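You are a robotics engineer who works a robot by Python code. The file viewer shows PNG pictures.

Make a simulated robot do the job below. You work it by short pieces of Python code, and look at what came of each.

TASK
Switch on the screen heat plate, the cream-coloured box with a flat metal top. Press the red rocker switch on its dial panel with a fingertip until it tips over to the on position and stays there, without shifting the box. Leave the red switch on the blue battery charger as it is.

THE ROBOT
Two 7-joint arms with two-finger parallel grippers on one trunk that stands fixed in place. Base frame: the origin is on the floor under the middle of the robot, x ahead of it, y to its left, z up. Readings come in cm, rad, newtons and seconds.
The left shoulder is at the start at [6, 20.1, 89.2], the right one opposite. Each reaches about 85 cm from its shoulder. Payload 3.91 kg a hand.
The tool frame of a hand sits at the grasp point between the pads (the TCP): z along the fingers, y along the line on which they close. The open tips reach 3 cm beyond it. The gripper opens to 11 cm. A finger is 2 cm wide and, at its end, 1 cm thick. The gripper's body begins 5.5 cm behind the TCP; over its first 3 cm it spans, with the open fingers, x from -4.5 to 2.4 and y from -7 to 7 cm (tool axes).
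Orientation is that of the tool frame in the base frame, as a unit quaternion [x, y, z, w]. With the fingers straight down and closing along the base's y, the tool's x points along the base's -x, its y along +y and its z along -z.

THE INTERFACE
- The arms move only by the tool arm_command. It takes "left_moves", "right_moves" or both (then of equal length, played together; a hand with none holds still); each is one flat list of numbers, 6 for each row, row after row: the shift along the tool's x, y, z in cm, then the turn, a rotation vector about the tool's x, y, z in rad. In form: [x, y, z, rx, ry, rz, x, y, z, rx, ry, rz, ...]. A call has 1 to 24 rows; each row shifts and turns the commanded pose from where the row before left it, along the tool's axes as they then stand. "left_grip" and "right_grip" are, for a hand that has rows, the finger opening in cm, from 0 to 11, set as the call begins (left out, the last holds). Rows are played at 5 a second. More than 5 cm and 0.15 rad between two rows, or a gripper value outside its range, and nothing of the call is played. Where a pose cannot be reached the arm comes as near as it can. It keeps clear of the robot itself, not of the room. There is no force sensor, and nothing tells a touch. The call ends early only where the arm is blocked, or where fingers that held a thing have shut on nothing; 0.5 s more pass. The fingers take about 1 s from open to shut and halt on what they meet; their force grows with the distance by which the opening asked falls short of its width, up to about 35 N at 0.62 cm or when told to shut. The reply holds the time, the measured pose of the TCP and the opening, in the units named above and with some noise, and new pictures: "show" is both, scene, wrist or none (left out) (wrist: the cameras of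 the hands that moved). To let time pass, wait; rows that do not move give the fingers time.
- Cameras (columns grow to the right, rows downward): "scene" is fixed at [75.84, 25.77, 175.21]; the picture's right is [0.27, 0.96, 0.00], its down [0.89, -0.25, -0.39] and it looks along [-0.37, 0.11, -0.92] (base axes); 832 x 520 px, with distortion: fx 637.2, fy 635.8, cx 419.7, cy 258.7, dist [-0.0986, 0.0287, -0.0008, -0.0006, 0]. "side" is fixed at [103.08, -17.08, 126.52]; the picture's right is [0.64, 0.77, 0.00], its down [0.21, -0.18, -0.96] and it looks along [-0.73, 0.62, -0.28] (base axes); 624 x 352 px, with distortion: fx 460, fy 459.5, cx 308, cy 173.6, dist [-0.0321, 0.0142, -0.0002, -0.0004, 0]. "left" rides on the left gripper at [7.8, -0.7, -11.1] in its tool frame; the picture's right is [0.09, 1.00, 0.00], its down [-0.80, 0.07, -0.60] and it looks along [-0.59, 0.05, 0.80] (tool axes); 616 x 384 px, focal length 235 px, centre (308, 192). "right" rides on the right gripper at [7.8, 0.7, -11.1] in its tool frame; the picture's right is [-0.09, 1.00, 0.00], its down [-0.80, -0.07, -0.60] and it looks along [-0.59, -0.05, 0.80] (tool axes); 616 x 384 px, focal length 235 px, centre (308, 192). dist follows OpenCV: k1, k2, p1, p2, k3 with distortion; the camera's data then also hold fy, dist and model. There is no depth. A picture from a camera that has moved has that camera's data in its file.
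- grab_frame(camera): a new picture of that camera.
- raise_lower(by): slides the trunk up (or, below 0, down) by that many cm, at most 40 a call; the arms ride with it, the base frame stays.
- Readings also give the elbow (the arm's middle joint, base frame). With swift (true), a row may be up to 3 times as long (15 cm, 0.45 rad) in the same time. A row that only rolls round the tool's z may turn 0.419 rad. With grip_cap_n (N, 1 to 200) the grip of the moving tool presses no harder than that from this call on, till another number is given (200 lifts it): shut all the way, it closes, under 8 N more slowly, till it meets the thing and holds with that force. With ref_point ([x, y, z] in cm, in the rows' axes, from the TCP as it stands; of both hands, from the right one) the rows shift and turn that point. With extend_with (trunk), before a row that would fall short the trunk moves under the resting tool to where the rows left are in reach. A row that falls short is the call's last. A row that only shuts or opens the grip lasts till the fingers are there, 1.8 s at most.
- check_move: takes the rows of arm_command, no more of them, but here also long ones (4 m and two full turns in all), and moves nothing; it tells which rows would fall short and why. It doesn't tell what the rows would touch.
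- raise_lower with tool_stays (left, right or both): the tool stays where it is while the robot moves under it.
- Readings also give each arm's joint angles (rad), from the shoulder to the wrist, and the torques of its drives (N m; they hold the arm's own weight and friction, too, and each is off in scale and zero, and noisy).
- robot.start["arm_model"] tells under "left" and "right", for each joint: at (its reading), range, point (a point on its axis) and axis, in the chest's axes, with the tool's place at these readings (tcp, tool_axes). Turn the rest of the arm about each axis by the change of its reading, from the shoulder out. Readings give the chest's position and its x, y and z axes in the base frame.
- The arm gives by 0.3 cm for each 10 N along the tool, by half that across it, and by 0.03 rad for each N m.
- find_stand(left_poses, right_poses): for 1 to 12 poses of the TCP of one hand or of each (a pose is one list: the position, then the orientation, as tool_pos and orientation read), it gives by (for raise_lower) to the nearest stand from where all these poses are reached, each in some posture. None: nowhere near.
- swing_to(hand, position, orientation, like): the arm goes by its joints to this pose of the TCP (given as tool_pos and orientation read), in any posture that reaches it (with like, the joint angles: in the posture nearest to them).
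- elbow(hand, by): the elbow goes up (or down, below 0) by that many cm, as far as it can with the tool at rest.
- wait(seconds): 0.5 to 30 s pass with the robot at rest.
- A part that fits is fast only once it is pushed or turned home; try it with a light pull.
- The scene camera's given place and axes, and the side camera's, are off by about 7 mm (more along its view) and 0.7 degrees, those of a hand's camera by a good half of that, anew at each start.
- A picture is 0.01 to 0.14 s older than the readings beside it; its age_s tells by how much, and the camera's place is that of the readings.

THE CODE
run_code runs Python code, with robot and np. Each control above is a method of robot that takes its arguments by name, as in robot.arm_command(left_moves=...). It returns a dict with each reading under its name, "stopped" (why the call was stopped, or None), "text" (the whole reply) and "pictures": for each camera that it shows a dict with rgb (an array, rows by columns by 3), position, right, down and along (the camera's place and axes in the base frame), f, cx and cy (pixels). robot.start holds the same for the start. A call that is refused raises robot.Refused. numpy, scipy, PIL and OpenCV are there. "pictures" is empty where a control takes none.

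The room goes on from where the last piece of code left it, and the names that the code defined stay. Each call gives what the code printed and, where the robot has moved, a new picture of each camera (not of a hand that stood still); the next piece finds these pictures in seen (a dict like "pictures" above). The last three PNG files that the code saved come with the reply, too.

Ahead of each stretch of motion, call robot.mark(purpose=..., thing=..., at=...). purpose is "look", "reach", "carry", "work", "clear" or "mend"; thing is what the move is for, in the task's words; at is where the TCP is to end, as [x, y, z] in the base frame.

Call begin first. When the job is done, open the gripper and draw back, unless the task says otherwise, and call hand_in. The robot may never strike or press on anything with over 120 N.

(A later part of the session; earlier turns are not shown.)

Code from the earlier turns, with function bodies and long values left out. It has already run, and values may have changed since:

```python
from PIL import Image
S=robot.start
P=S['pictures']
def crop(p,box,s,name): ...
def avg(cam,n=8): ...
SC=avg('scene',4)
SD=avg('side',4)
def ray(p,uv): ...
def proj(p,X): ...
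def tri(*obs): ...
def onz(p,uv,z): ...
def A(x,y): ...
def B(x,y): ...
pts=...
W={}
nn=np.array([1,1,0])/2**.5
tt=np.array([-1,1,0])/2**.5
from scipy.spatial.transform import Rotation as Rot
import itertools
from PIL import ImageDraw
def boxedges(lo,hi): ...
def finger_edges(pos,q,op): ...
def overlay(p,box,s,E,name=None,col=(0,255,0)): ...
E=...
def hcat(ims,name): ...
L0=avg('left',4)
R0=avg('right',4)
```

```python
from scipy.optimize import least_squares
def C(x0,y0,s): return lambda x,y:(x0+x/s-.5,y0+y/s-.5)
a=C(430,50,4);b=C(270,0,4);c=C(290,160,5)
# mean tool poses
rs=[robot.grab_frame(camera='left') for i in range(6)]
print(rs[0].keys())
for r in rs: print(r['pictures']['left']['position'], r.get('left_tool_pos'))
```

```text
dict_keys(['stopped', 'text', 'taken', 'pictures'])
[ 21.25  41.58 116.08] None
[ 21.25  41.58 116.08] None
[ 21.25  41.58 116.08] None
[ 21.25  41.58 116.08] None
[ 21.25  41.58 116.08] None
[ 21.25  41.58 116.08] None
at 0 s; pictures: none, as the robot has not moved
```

```python
def adj(p,x):
    # x: 3 shift (camera axes, cm), 3 rot (camera axes, rad)
    M=np.stack([p['right'],p['down'],p['along']],1); U,_,Vt=np.linalg.svd(M); M=U@Vt
    q=dict(p); q['position']=p['position']+M@x[:3]; M2=M@Rot.from_rotvec(x[3:6]).as_matrix()
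    q['right'],q['down'],q['along']=M2.T; return q
def tp(side,loc,S=S): return np.array(S[side+'_tool_pos'])+Rot.from_quat(S[side+'_orientation']).apply(loc)
s1=C(385,40,8);s2=C(35,190,6);d1=C(50,80,7);d2=C(255,110,8);l1=C(100,110,3)
known=[('sc',tp('left',[-1,-6.5,3]),s1(169,759)),('sc',tp('left',[-1,-5.5,3]),s1(223,753)),
('sc',tp('left',[-1,5.5,3]),s1(856,601)),('sc',tp('left',[-1,6.5,3]),s1(904,590)),('sc',tp('left',[1,5.5,3]),s1(819,515)),
('sc',tp('right',[-1,5.5,3]),s2(995,528)),('sc',tp('right',[-1,6.5,3]),s2(1040,515)),('sc',tp('right',[1,6.5,3]),s2(1028,425)),
('sc',tp('right',[-1,-6.5,3]),s2(370,691)),('sc',tp('right',[-1,-5.5,3]),s2(417,677)),
('sd',tp('right',[-1,-6.5,3]),d1(205,850)),('sd',tp('right',[-1,-5.5,3]),d1(270,840)),
('sd',tp('right',[1,5.5,3]),d1(828,698)),('sd',tp('right',[-1,5.5,3]),d1(872,723)),('sd',tp('right',[-1,6.5,3]),d1(917,711)),
('sd',tp('left',[1,-6.5,3]),d2(122,441)),('sd',tp('left',[-1,-6.5,3]),d2(167,456)),('sd',tp('left',[-1,-5.5,3]),d2(197,450)),
('sd',tp('left',[1,5.5,3]),d2(478,370)),('sd',tp('left',[-1,5.5,3]),d2(522,383)),('sd',tp('left',[-1,6.5,3]),d2(548,377)),
('l',tp('left',[1,5.5,3]),b(480,600)),('l',tp('left',[1,6.5,3]),b(537,606)),('l',tp('left',[-1,5.5,3]),b(446,700)),
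('l',tp('left',[1,-5.5,3]),l1(358,80)),('l',tp('left',[1,-6.5,3]),l1(315,77))]
free={k:{'sc':v[0],'sd':v[1]} for k,v in pts.items() if k.startswith('plate') or k.startswith('ch_rim')}
free.update({
'y1':{'sc':a(290,371),'l':b(528,259),'sd':c(163,293)},
'y2':{'sc':a(515,472),'l':b(663,511),'sd':c(373,298)},
'y3':{'sc':a(72,744),'l':b(56,634),'sd':c(139,467)},
'y4':{'sc':a(305,863),'l':b(224,797)},
'p1':{'sc':a(604,419),'l':b(807,481),'sd':c(411,269)},
'p2':{'sc':a(1282,741),'l':b(1011,945)},
'p3':{'sc':a(1425,350),'sd':c(908,153)},
'p4':{'sc':a(790,64),'sd':c(394,142)},
'crack':{'sc':a(672,562),'l':b(721,675),'sd':c(524,296)}})
names=list(free)
base={'sc':SC,'sd':SD,'l':L0}
X0=np.array([tri(*[(base[c_],uv) for c_,uv in free[k].items()])[0] for k in names])
def res(x):
    cams={k:adj(base[k],x[6*i:6*i+6]) for i,k in enumerate(base)}
    X=x[18:].reshape(-1,3);r=[]
    for i,sg in enumerate([1,1,.6]): r+=list(x[6*i:6*i+3]/(np.array([.5,.5,.8])*sg))+list(x[6*i+3:6*i+6]/(.009*sg))
    for k,Xk,uv in known: r+=list((proj(cams[k],Xk)[0]-uv)/(1.2 if k!='l' else 1.5))
    for k,Xk in zip(names,X):
        for c_,uv in free[k].items(): r+=list((proj(cams[c_],Xk)[0]-uv)/.5)
    for grp in (['y1','y2','y3','y4','p1','p2','p3','p4'],[k for k in names if k.startswith('plate')],[k for k in names if k.startswith('ch_rim')]):
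        z=np.array([X[names.index(k),2] for k in grp]); r+=list((z-z.mean())/.04)
    return np.array(r)
sol=least_squares(res,np.r_[np.zeros(18),X0.ravel()])
np.set_printoptions(precision=3)
print(sol.cost,len(sol.fun));print(sol.x[:18].reshape(3,6))
cal={k:sol.x[6*i:6*i+6] for i,k in enumerate(['scene','side','left'])}
SCc=adj(SC,cal['scene']);SDc=adj(SD,cal['side'])
np.set_printoptions(precision=2)
for k,X in zip(names,sol.x[18:].reshape(-1,3)):print(k,X)
for k,(a_,b_) in pts.items():
    W[k],e=tri((SCc,a_),(SDc,b_));v=W[k];print(k,W[k],e,np.array([v@nn,v@tt,v[2]]))
```

```text
18.158476086611394 164
[[-0.569  0.285 -0.087 -0.016 -0.005 -0.001]
 [ 0.206  0.186 -0.311  0.004 -0.001  0.003]
 [ 0.237  0.458 -0.009  0.     0.003  0.002]]
plate_near_front [63.3  59.91 92.33]
plate_near_back [70.94 67.64 92.34]
plate_far_front [49.13 73.93 92.33]
plate_far_back [56.72 81.72 92.34]
ch_rim_nf [57.97 47.76 90.05]
ch_rim_nb [63.18 53.24 90.05]
ch_rim_fb [55.88 60.38 90.06]
ch_rim_ff [50.51 55.07 90.05]
y1 [24.96 53.33 84.88]
y2 [32.09 60.54 84.89]
y3 [38.69 39.72 84.87]
y4 [45.84 46.92 84.88]
p1 [30.66 64.99 84.88]
p2 [51.64 86.09 84.88]
p3 [ 36.79 100.9   84.88]
p4 [15.77 79.87 84.88]
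crack [37.91 64.93 85.59]
plate_near_front [63.3  59.92 92.31] [0.01, 0.01] [87.13 -2.39 92.31]
plate_near_back [70.96 67.62 92.39] [0.04, 0.04] [97.99 -2.36 92.39]
plate_far_front [49.13 73.97 92.3 ] [0.04, 0.04] [87.04 17.56 92.3 ]
plate_far_back [56.68 81.69 92.32] [0.14, 0.14] [97.84 17.69 92.32]
body_top_nf [62.87 59.73 90.85] [0.15, 0.15] [86.69 -2.22 90.85]
body_bot_nf [62.85 59.77 85.3 ] [0.07, 0.07] [86.71 -2.17 85.3 ]
body_bot_nb [71.29 67.82 85.5 ] [0.05, 0.05] [98.36 -2.45 85.5 ]
body_top_ff [48.97 73.58 90.84] [0.07, 0.07] [86.65 17.4  90.84]
sw_top [60.05 61.45 89.01] [0.03, 0.03] [85.92  0.99 89.01]
sw_bot_near [60.82 61.26 86.96] [0.04, 0.04] [86.32  0.31 86.96]
ch_top_nf [57.82 46.27 89.26] [0.14, 0.14] [73.61 -8.17 89.26]
ch_top_nb [64.68 53.22 89.49] [0.05, 0.05] [83.37 -8.11 89.49]
ch_top_ff [49.24 54.91 89.76] [0.03, 0.03] [73.65  4.01 89.76]
ch_top_fb [55.88 61.88 89.77] [0.02, 0.02] [83.27  4.24 89.77]
ch_rim_nf [57.94 47.77 90.  ] [0.09, 0.09] [74.75 -7.19 90.  ]
ch_rim_nb [63.17 53.25 90.03] [0.01, 0.01] [82.32 -7.02 90.03]
ch_rim_fb [55.92 60.32 90.17] [0.01, 0.01] [82.19  3.12 90.17]
ch_rim_ff [50.5  55.07 90.04] [0.01, 0.01] [74.66  3.23 90.04]
ch_sw [55.74 47.35 88.45] [0.05, 0.05] [72.9  -5.94 88.45]
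ch_bot_nf [57.75 46.41 85.4 ] [0.02, 0.02] [73.66 -8.02 85.4 ]
at 0 s; pictures: none, as the robot has not moved
```

```python
ang=np.radians(45.3)
F=np.array([[np.cos(ang),-np.sin(ang),0],[np.sin(ang),np.cos(ang),0],[0,0,1]]) # columns n,t,z
for k,v in W.items():print(k,F.T@v)
def bx(lo,hi): return [(F@a,F@b) for a,b in boxedges(lo,hi)]
def rocker(c,h,tilt):
    R=Rot.from_rotvec([0,-tilt,0]).as_matrix()
    return [(F@(c+R@a),F@(c+R@b)) for a,b in boxedges(-np.array(h),np.array(h))]
Em=bx((86.6,-2.9,85.3),(98.4,17.4,90.85))+bx((87.1,-2.85,92.0),(97.95,17.15,92.33))+bx((73.55,-8.6,85.3),(83.35,3.75,89.65))
Er=rocker(np.array([86.15,.5,88.0]),(.28,.72,1.05),.2)
hcat([overlay(SCc,(520,210,780,400),4,Em+Er),overlay(SDc,(395,185,555,290),5,Em+Er)],'a.png')
hcat([overlay(SCc,(615,295,665,355),14,Em+Er),overlay(SDc,(455,220,495,275),16,Em+Er)],'b.png')
crop(R0,(556,110,616,190),12,'c.png')
```

```text
plate_near_front [87.12 -2.84 92.31]
plate_near_back [97.98 -2.88 92.39]
plate_far_front [87.13 17.1  92.3 ]
plate_far_back [97.93 17.17 92.32]
body_top_nf [86.67 -2.68 90.85]
body_bot_nf [86.7  -2.63 85.3 ]
body_bot_nb [98.35 -2.97 85.5 ]
body_top_ff [86.74 16.95 90.84]
sw_top [85.92  0.54 89.01]
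sw_bot_near [86.32 -0.14 86.96]
ch_top_nf [73.56 -8.55 89.26]
ch_top_nb [83.33 -8.54 89.49]
ch_top_ff [73.67  3.62 89.76]
ch_top_fb [83.29  3.81 89.77]
ch_rim_nf [74.71 -7.58 90.  ]
ch_rim_nb [82.29 -7.45 90.03]
ch_rim_fb [82.21  2.69 90.17]
ch_rim_ff [74.67  2.84 90.04]
ch_sw [72.86 -6.32 88.45]
ch_bot_nf [73.61 -8.41 85.4 ]
at 0 s; pictures: a.png, b.png, c.png
```

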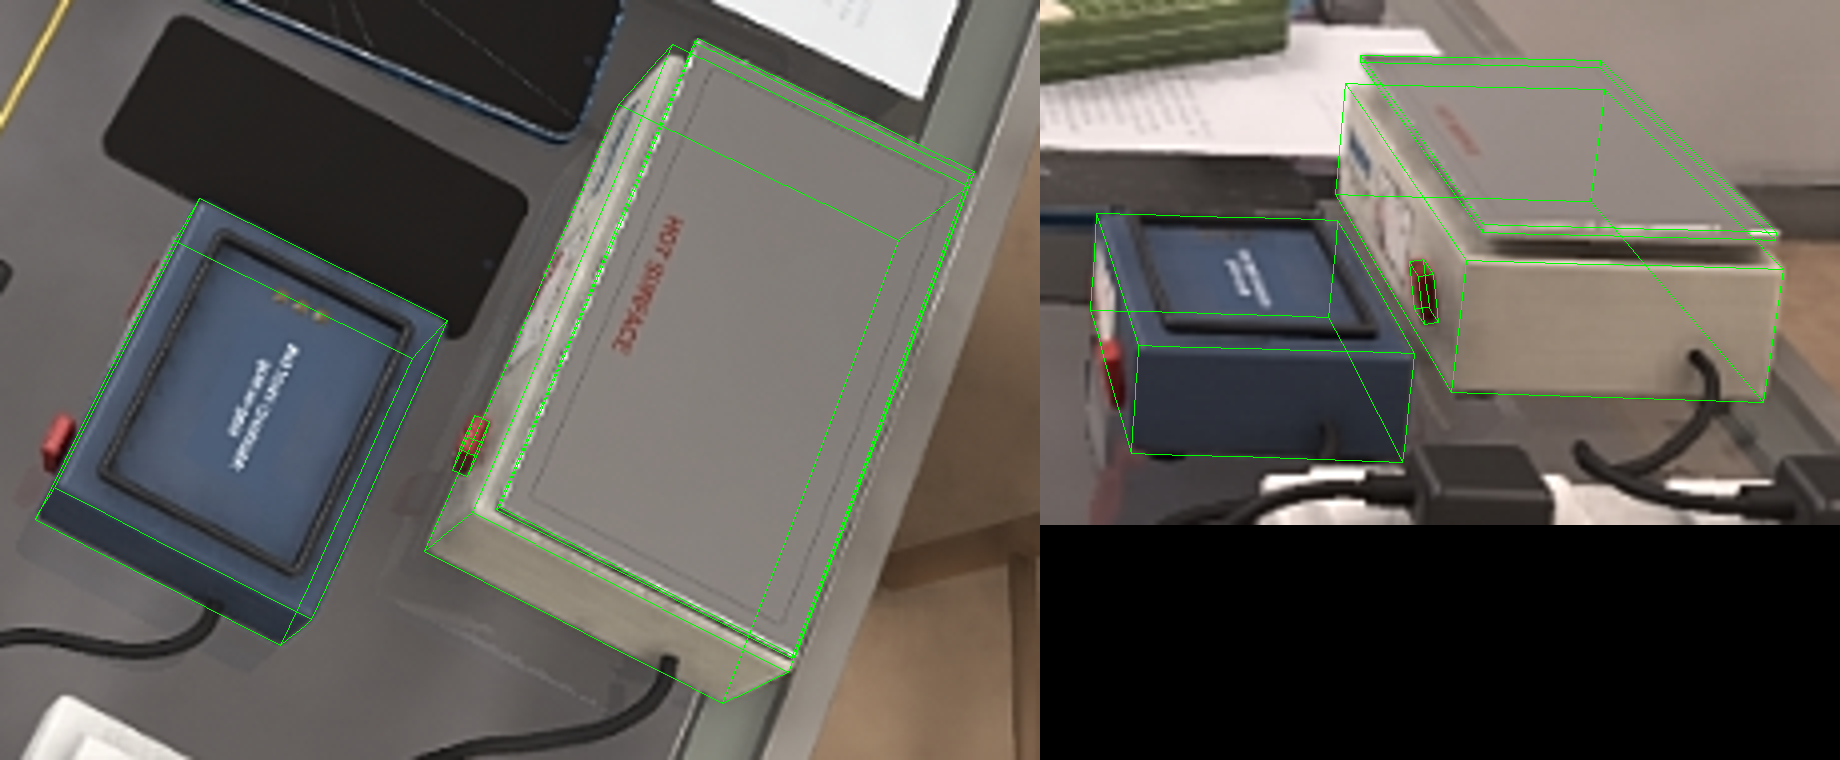

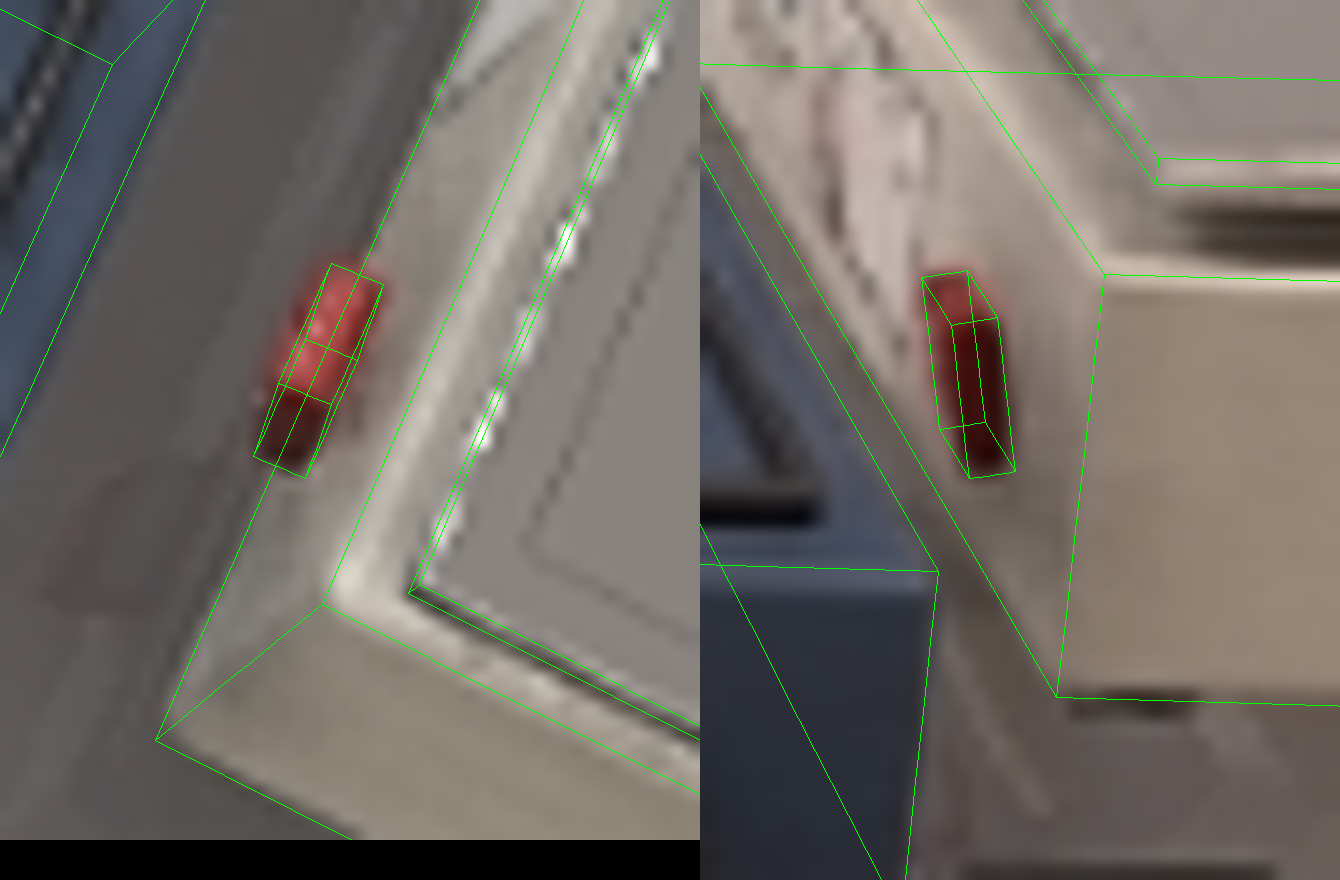

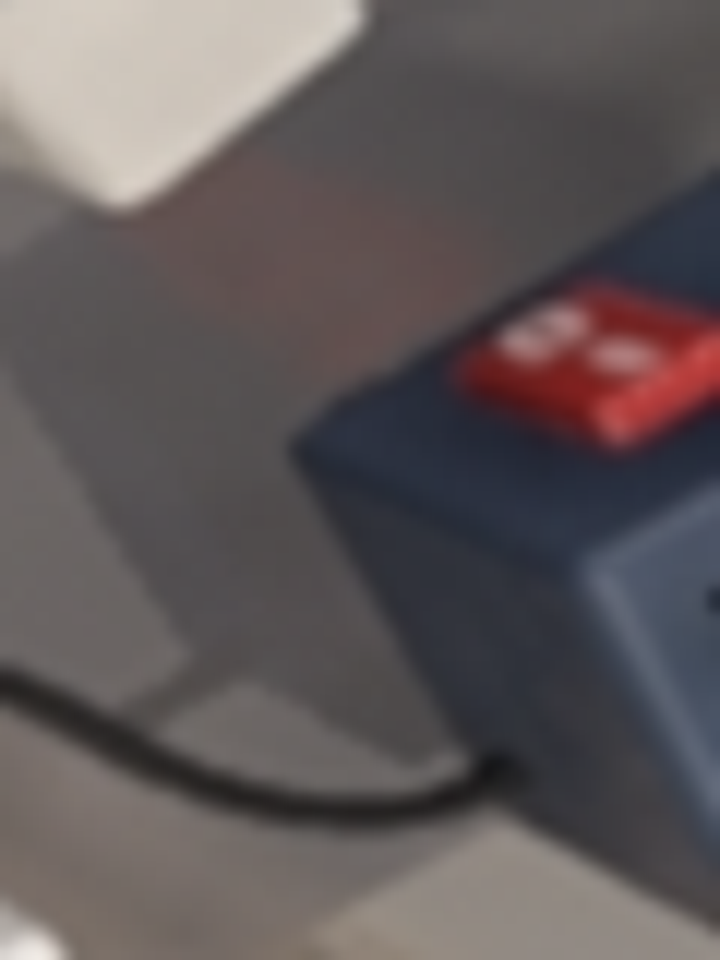

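```python
def Rtool(al):
    al=np.radians(al);z=np.array([np.sin(al),0,-np.cos(al)]);y=np.array([np.cos(al),0,np.sin(al)])
    return F@np.stack([np.cross(y,z),y,z],1)
TIP=np.array([0,-5.5,3.])
def tcp_for(tip_local,R): return F@np.array(tip_local)-R@TIP
obst={'body':((86.6,-2.9,85.3),(98.4,17.4,90.85)),'plate':((87.1,-2.85,90.8),(97.95,17.15,92.35)),'chg':((73.55,-8.6,85.3),(83.35,3.75,89.65)),'rim':((74.6,-7.6,89),(82.35,2.9,90.12))}
def samp(lo,hi,st=.1): return np.array(list(itertools.product(*[np.linspace(l,h,max(2,int(abs(h-l)/st)+1)) for l,h in zip(lo,hi)])))
parts={'tipA':samp((-1,-6.5,.5),(1,-5.5,3)),'stepA':samp((-1,-7,-5.5),(1,-5.5,.5),.25),'B':samp((-1,5.5,-5.5),(1,7,3),.25),'body':samp((-4.5,-7,-12),(2.4,7,-5.5),.5)}
def clear(pos,R):
    out={}
    for pk,Pp in parts.items():
        X=(pos+Pp@R.T)@F
        d={k:np.linalg.norm(np.maximum(0,np.maximum(lo-X,X-np.array(hi))),axis=1).min() for k,(lo,hi) in obst.items()}
        k=min(d,key=d.get);out[pk]=(k,round(float(d[k]),2))
    return out
for al in (22,24,26,28,30):
    R=Rtool(al);print(al,clear(tcp_for((85.4,.5,88.65),R),R))
R=Rtool(25);q=Rot.from_matrix(R).as_quat()
poses=[list(tcp_for(t_,R))+list(q) for t_ in [(83.5,.5,95),(86.5,.5,88.6)]]
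print(robot.find_stand(left_poses=poses)['text'])
poses=[list(tcp_for(t_,R))+list(q) for t_ in [(83.5,.5,95),(87.3,.5,88.6)]]
print(robot.find_stand(left_poses=poses)['text'])
M=S['arm_model']['left']
def fk(qj):
    Rm=np.eye(3);p=np.zeros(3);js=[]
    for i in range(7):
        pt=np.array(M['point'][i]);ax=np.array(M['axis'][i]);ax=ax/np.linalg.norm(ax)
        js.append(Rm@pt+p)
        Ri=Rot.from_rotvec(ax*(qj[i]-M['at'][i])).as_matrix()
        p=p+Rm@(pt-Ri@pt);Rm=Rm@Ri
    return Rm@np.array(M['tcp'])+p,Rm@np.array(M['tool_axes']).T,js
for e in (0.035,.1,.2,.3,.4,.5,.6,.8):
    qq=list(M['at']);qq[3]=e;js=fk(qq)[2];print(e,np.linalg.norm(js[5]-js[1]))
w=tcp_for((86.2,.5,88.6),R)-20.5*R[:,2]
for by in (10,15,18,20,23):print(by,np.linalg.norm(w-np.array([6,20.1,89.2+by])))
```

```text
22 {'tipA': ('chg', 0.53), 'stepA': ('chg', 0.76), 'B': ('plate', 0.42), 'body': ('plate', 5.71)}
24 {'tipA': ('chg', 0.47), 'stepA': ('chg', 0.67), 'B': ('plate', 0.77), 'body': ('rim', 5.69)}
26 {'tipA': ('chg', 0.4), 'stepA': ('chg', 0.59), 'B': ('plate', 1.12), 'body': ('rim', 5.51)}
28 {'tipA': ('chg', 0.34), 'stepA': ('chg', 0.5), 'B': ('plate', 1.46), 'body': ('rim', 5.33)}
30 {'tipA': ('chg', 0.28), 'stepA': ('rim', 0.41), 'B': ('plate', 1.8), 'body': ('rim', 5.14)}
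by: None
by: None
0.035 64.98629317614865
0.1 64.91534979385786
0.2 64.672594870723
0.3 64.26845692913949
0.4 63.70395113873593
0.5 62.9804957193784
0.6 62.099908608350276
0.8 59.87658325500867
10 64.76477771621761
15 63.947244649646365
18 63.640508307776074
20 63.513965109512526
23 63.44200472339099
at 0 s; pictures: scene, side
```

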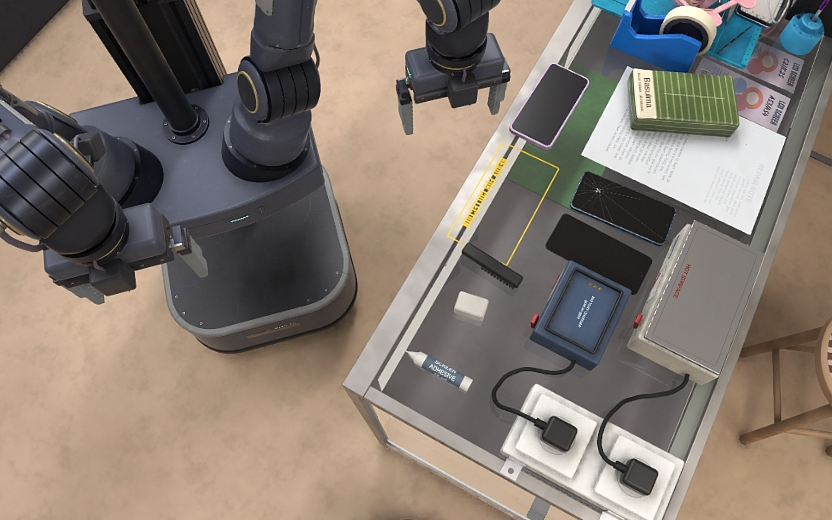

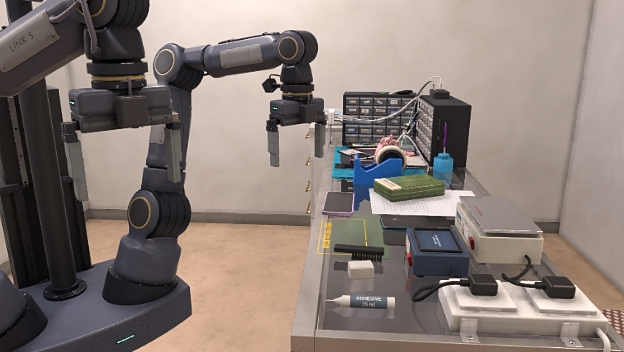

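```python
def Rtool(al,ga=0,ro=0):
    al=np.radians(al);z=np.array([np.sin(al),0,-np.cos(al)]);y=np.array([np.cos(al),0,np.sin(al)])
    return F@Rot.from_rotvec([-np.radians(ga),0,0]).as_matrix()@np.stack([np.cross(y,z),y,z],1)@Rot.from_rotvec([0,0,np.radians(ro)]).as_matrix()
for al in (25,27,29,31,34,38,45):
    R=Rtool(al);q=Rot.from_matrix(R).as_quat()
    p=tcp_for((86.2,.5,88.6),R);w=p-20.5*R[:,2]
    print(al,np.linalg.norm((w-np.array([6,20.1,0]))[:2]),robot.find_stand(left_poses=[list(p)+list(q)])['text'])
def row(p0,R0_,p1,R1): return list(R0_.T@(p1-p0))+list(Rot.from_matrix(R0_.T@R1).as_rotvec())
p0=np.array(S['left_tool_pos']);R0_=Rot.from_quat(S['left_orientation']).as_matrix()
R=Rtool(25)
print(robot.check_move(left_moves=row(p0,R0_,tcp_for((86.2,.5,88.6),R),R))['text'])
```

```text
25 63.442000686062755 by: None
27 62.62972862925458 by: None
29 61.82464438265255 by: None
31 61.027731491427716 by: 20.0
34 59.84980793782725 by: 20.0
38 58.31681646225476 by: 20.0
45 55.758165305415794 by: 20.0
left hand would fall short: row 1 (row 1: joint 4 at its end (1 is at the shoulder); short by 3.7 cm and 0.07 rad; the last pose is in reach with the trunk moved by 10.0 cm; with extend_with the robot looks for a place from which the rows are in reach)
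at 0 s; pictures: scene, side
```

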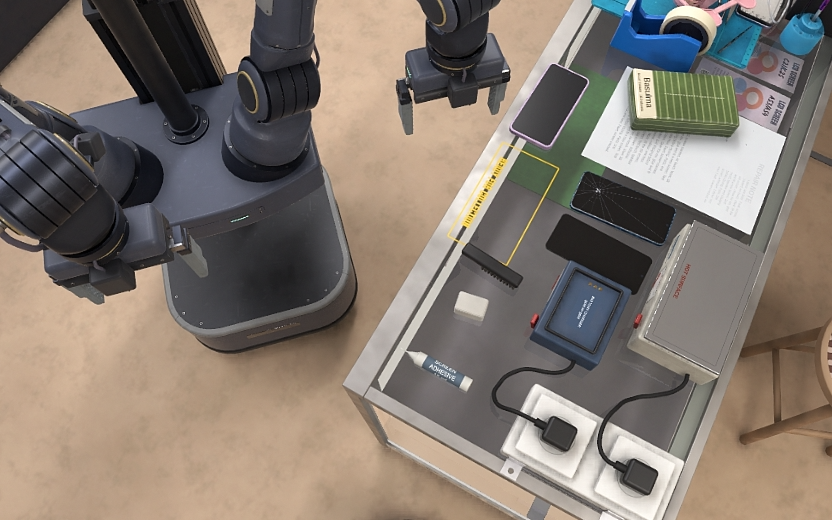

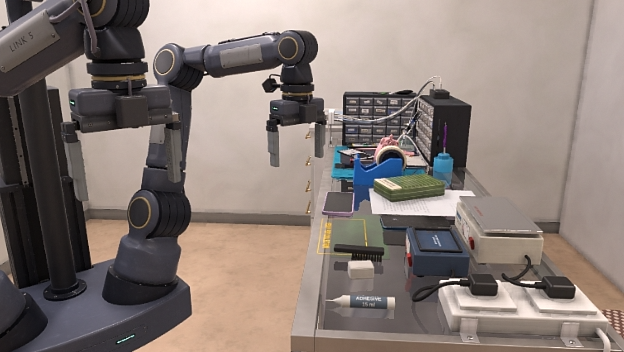

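```python
AL=27;RT=Rtool(AL)
pre=np.array([85.4,.5,88.65])
axis=F.T@RT[:,2]
hov=tcp_for(pre-5*axis,RT)
robot.mark(purpose='reach',thing='red rocker switch of the screen heat plate',at=[float(x) for x in hov])
r=robot.raise_lower(by=20,tool_stays='left');print(r['text'])
def pose(r): return np.array(r['left_tool_pos']),Rot.from_quat(r['left_orientation']).as_matrix()
def path(p0,Ra,p1,Rb,n):
    rv=Rot.from_matrix(Ra.T@Rb).as_rotvec();rows=[];pp,Rp=p0,Ra
    for i in range(1,n+1):
        s=(1-np.cos(np.pi*i/n))/2;p=p0+(p1-p0)*s;R=Ra@Rot.from_rotvec(rv*s).as_matrix()
        rows+=row(pp,Rp,p,R);pp,Rp=p,R
    return [float(x) for x in rows]
p0,Ra=pose(r)
rows=path(p0,Ra,hov,RT,14)
chk=robot.check_move(left_moves=rows+row(hov,RT,tcp_for(pre,RT),RT)+row(tcp_for(pre,RT),RT,tcp_for(pre+[1,0,0],RT),RT));print(chk['text'])
if r['stopped'] is None and 'fall short' not in chk['text']:
    r1=robot.arm_command(left_moves=rows);print(r1['text']);print(hov)
```

```text
time_s: 3.4
left_tool_pos: [28.95, 42.31, 105.18]
left_orientation: [0.001, 1.0, 0.0, -0.001]
left_opening: 10.97
left_joint angles: [0.415, -0.052, -0.164, 1.974, -0.347, 1.051, -0.433]
left_joint torques: [-1.89, -7.89, 1.07, -4.45, 0.02, -0.08, -0.01]
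left_elbow: [4.14, 31.11, 141.11]
right_tool_pos: [44.54, 2.01, 130.99]
right_orientation: [0.0, 1.0, -0.001, -0.001]
right_opening: 10.99
right_joint angles: [-0.794, 0.691, -0.136, 0.679, -0.201, 1.993, 0.616]
right_joint torques: [-3.99, -12.12, 0.89, -6.26, -0.09, 0.07, -0.03]
right_elbow: [21.06, -14.81, 138.78]
trunk travel left (down, up): [-53.6, 5.4]
chest position: [0.13, 0.11, 109.22]
chest axes: [[1.0, 0.0, -0.0013], [0.0, 1.0, -0.0011], [0.0013, 0.0011, 1.0]]
every row is in reach
time_s: 7.4
left_tool_pos: [60.73, 62.15, 98.35]
left_orientation: [0.367, 0.9, 0.215, 0.089]
left_opening: 10.97
left_joint angles: [0.56, 0.866, -0.016, 0.791, -0.456, 0.852, -1.215]
left_joint torques: [-8.23, -23.16, 0.78, -5.98, -0.08, -0.6, 0.0]
left_elbow: [27.85, 40.33, 125.15]
right_tool_pos: [44.51, 2.01, 131.15]
right_orientation: [0.0, 1.0, -0.001, -0.001]
right_opening: 10.99
right_joint angles: [-0.796, 0.689, -0.136, 0.677, -0.202, 1.995, 0.616]
right_joint torques: [-4.06, -11.49, 0.97, -6.11, -0.06, -0.03, 0.02]
right_elbow: [20.64, -14.5, 139.08]
left joints allow a turn about the tool's z of: [1.92, -4.712]
trunk travel left (down, up): [-53.6, 5.4]
chest position: [0.22, 0.06, 109.24]
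chest axes: [[1.0, 0.0, -0.0022], [0.0, 1.0, -0.0015], [0.0022, 0.0015, 1.0]]
[60.61 61.96 98.27]
at 7 s; pictures: scene, right, left, side
```

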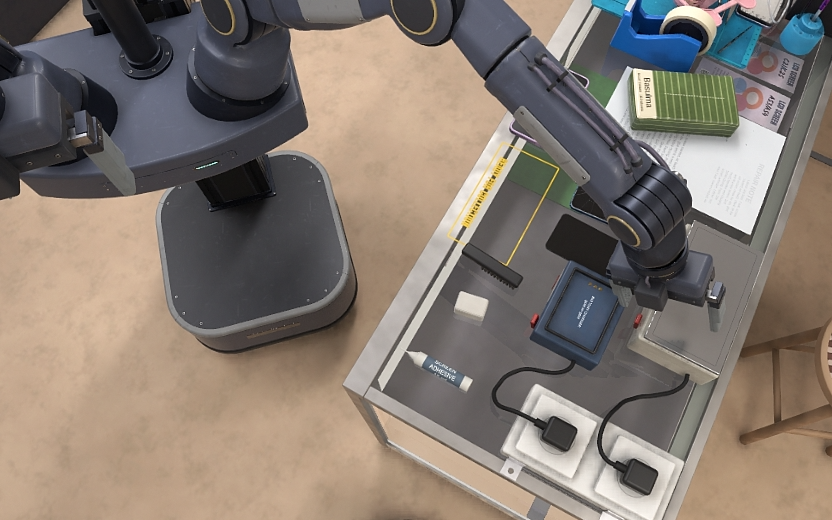

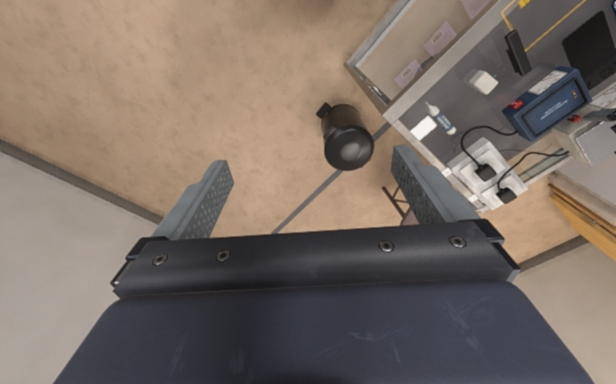

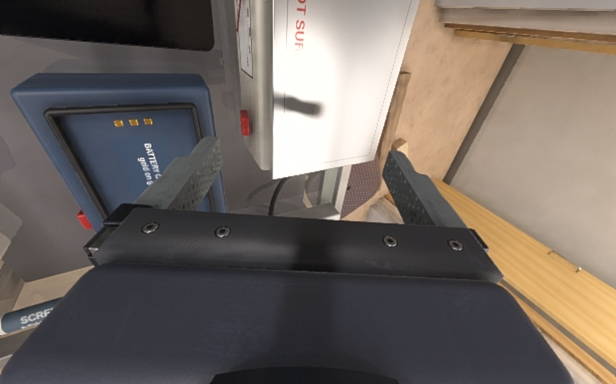

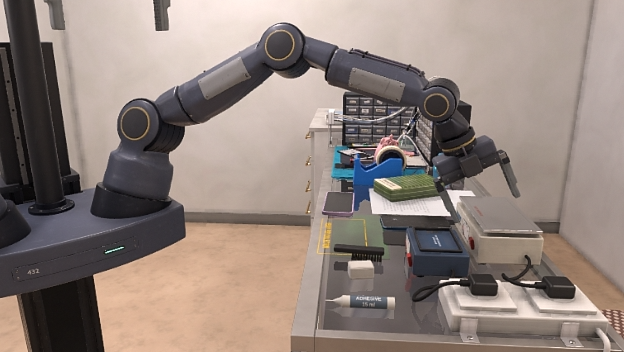

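```python
def views():
    return adj(avg('scene',3),cal['scene']),adj(avg('side',3),cal['side']),adj(avg('left',3),cal['left'])
sc1,sd1,lf1=views()
p1,R1=pose(r1);print(F.T@(p1+R1@TIP), np.degrees(Rot.from_matrix(RT.T@R1).as_rotvec()))
Ef=finger_edges(p1,r1['left_orientation'],11)
overlay(sd1,(425,145,545,270),9,Ef+Em+Er,'a.png')
overlay(lf1,(0,40,440,260),4,Ef+Em+Er,'b.png')
overlay(sc1,(595,250,745,365),8,Ef+Er,'c.png')
```

```text
[83.35  0.52 93.18] [ 0.07  0.01 -0.33]
at 7 s; pictures: a.png, b.png, c.png
```

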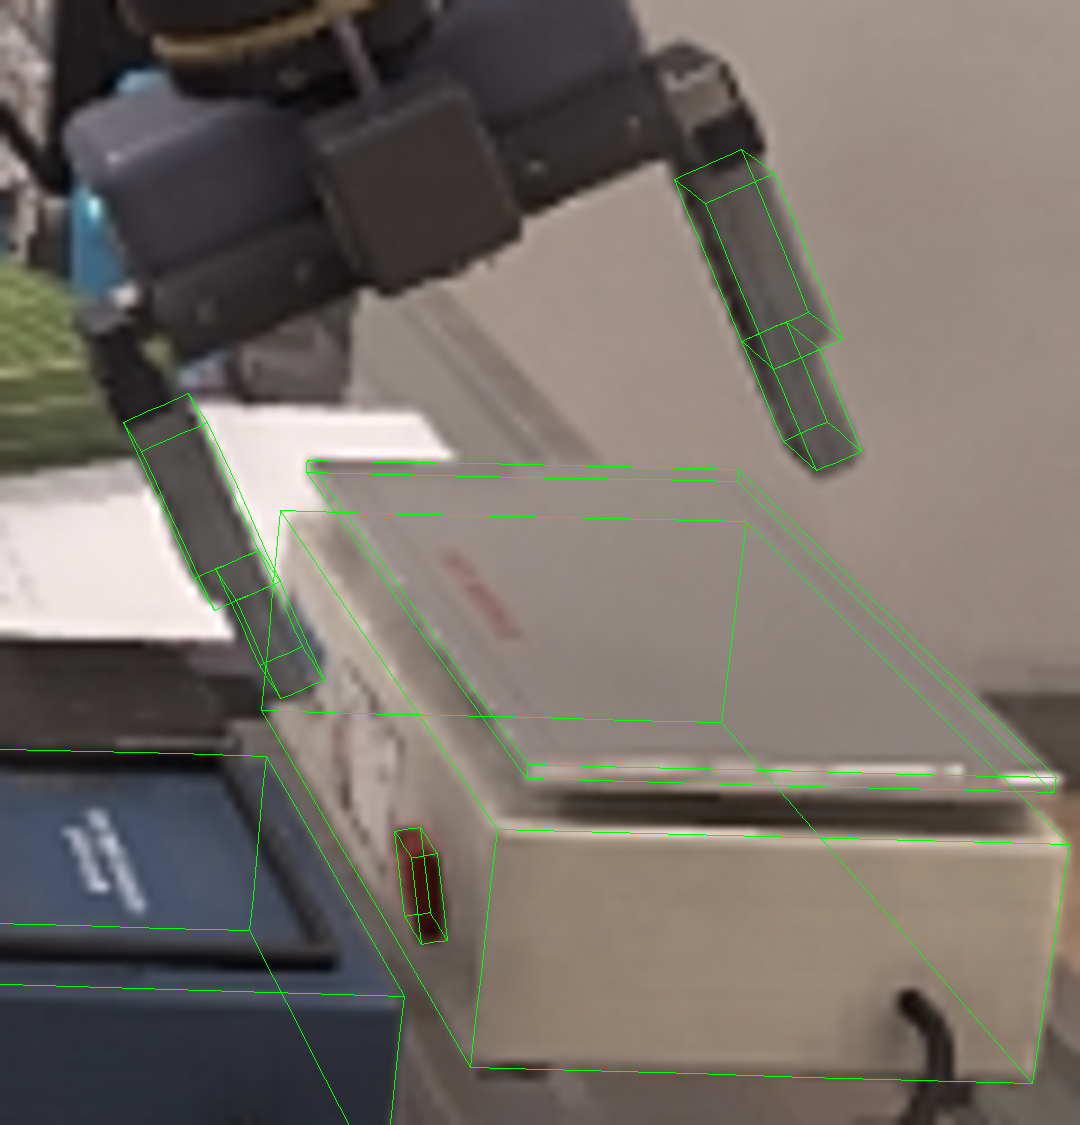

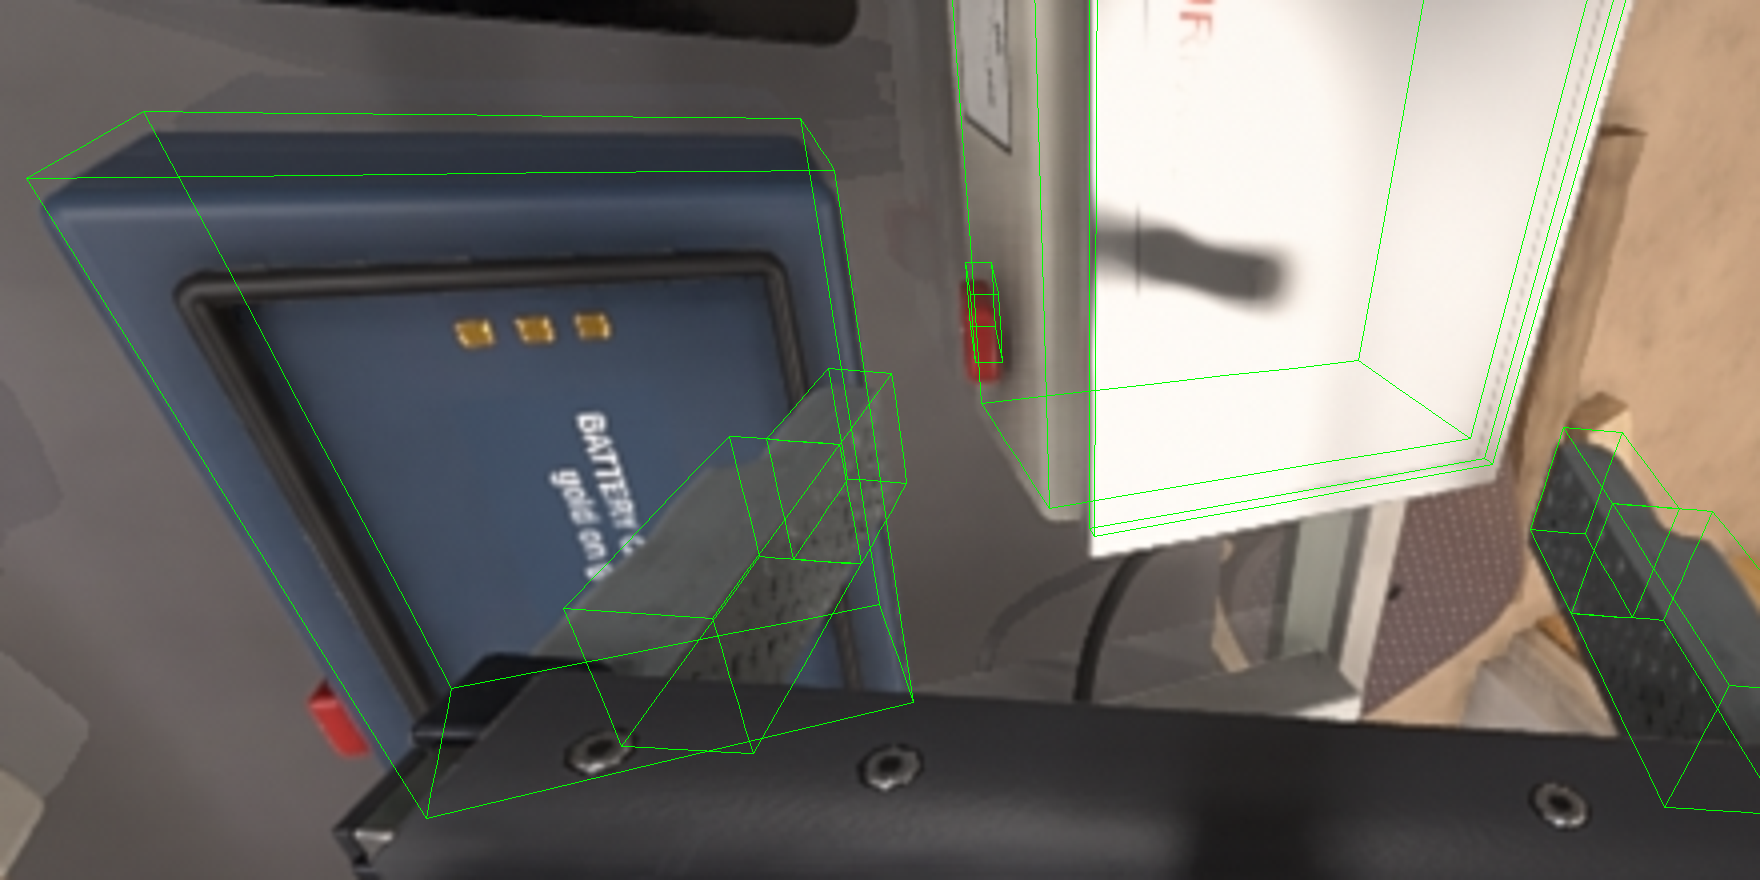

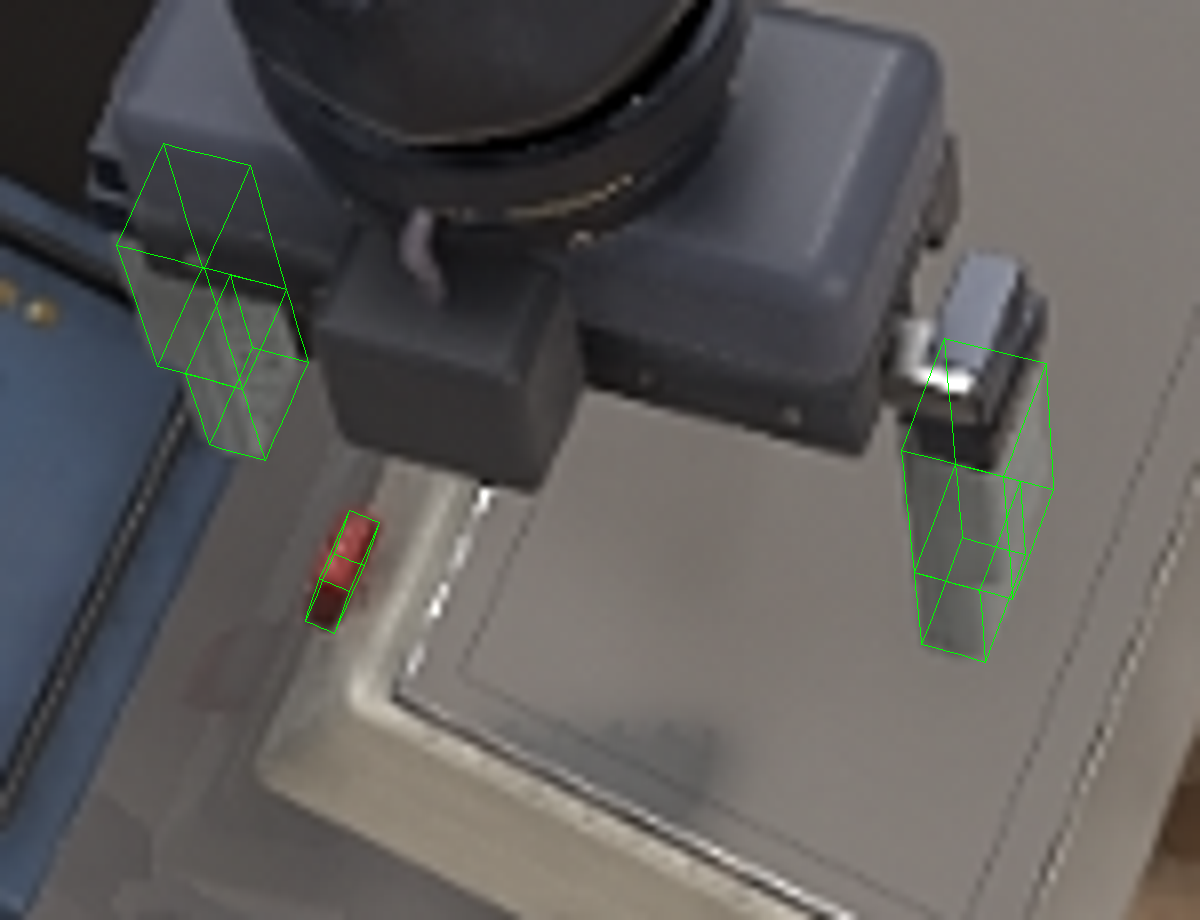

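```python
cmd=hov.copy()
def go(dl,n):
    global cmd
    tgt=cmd+F@np.array(dl);r=robot.arm_command(left_moves=path(cmd,RT,tgt,RT,n));cmd=tgt
    p,R=pose(r);print(r['stopped'],r['time_s'],'tip',F.T@(p+R@TIP),r['left_opening'],r['left_joint angles'],r['left_joint torques']);return r
d=np.array([2.1,-.1,-4.5])
robot.mark(purpose='reach',thing='red rocker switch of the screen heat plate',at=[float(x) for x in cmd+F@d])
r2=go(d,6)
sc2,sd2,lf2=views()
p2,R2=pose(r2);Ef=finger_edges(p2,r2['left_orientation'],11)
hcat([overlay(sd2,(445,205,495,265),15,Ef+Er),overlay(sd2,(445,205,495,265),15,[])],'a.png')
hcat([overlay(lf2,(160,100,270,210),8,Ef+Em+Er),overlay(lf2,(160,100,270,210),8,[])],'b.png')
hcat([overlay(sc2,(610,290,670,350),13,Ef+Er),overlay(sc2,(610,290,670,350),13,[])],'c.png')
```

```text
None 9.0 tip [85.32  0.4  88.7 ] 10.97 [0.59, 1.005, -0.005, 0.649, -0.443, 0.846, -1.243] [-8.15, -25.08, 0.33, -5.64, -0.1, -0.8, -0.01]
at 9 s; pictures: scene, left, side, a.png, b.png, c.png
```

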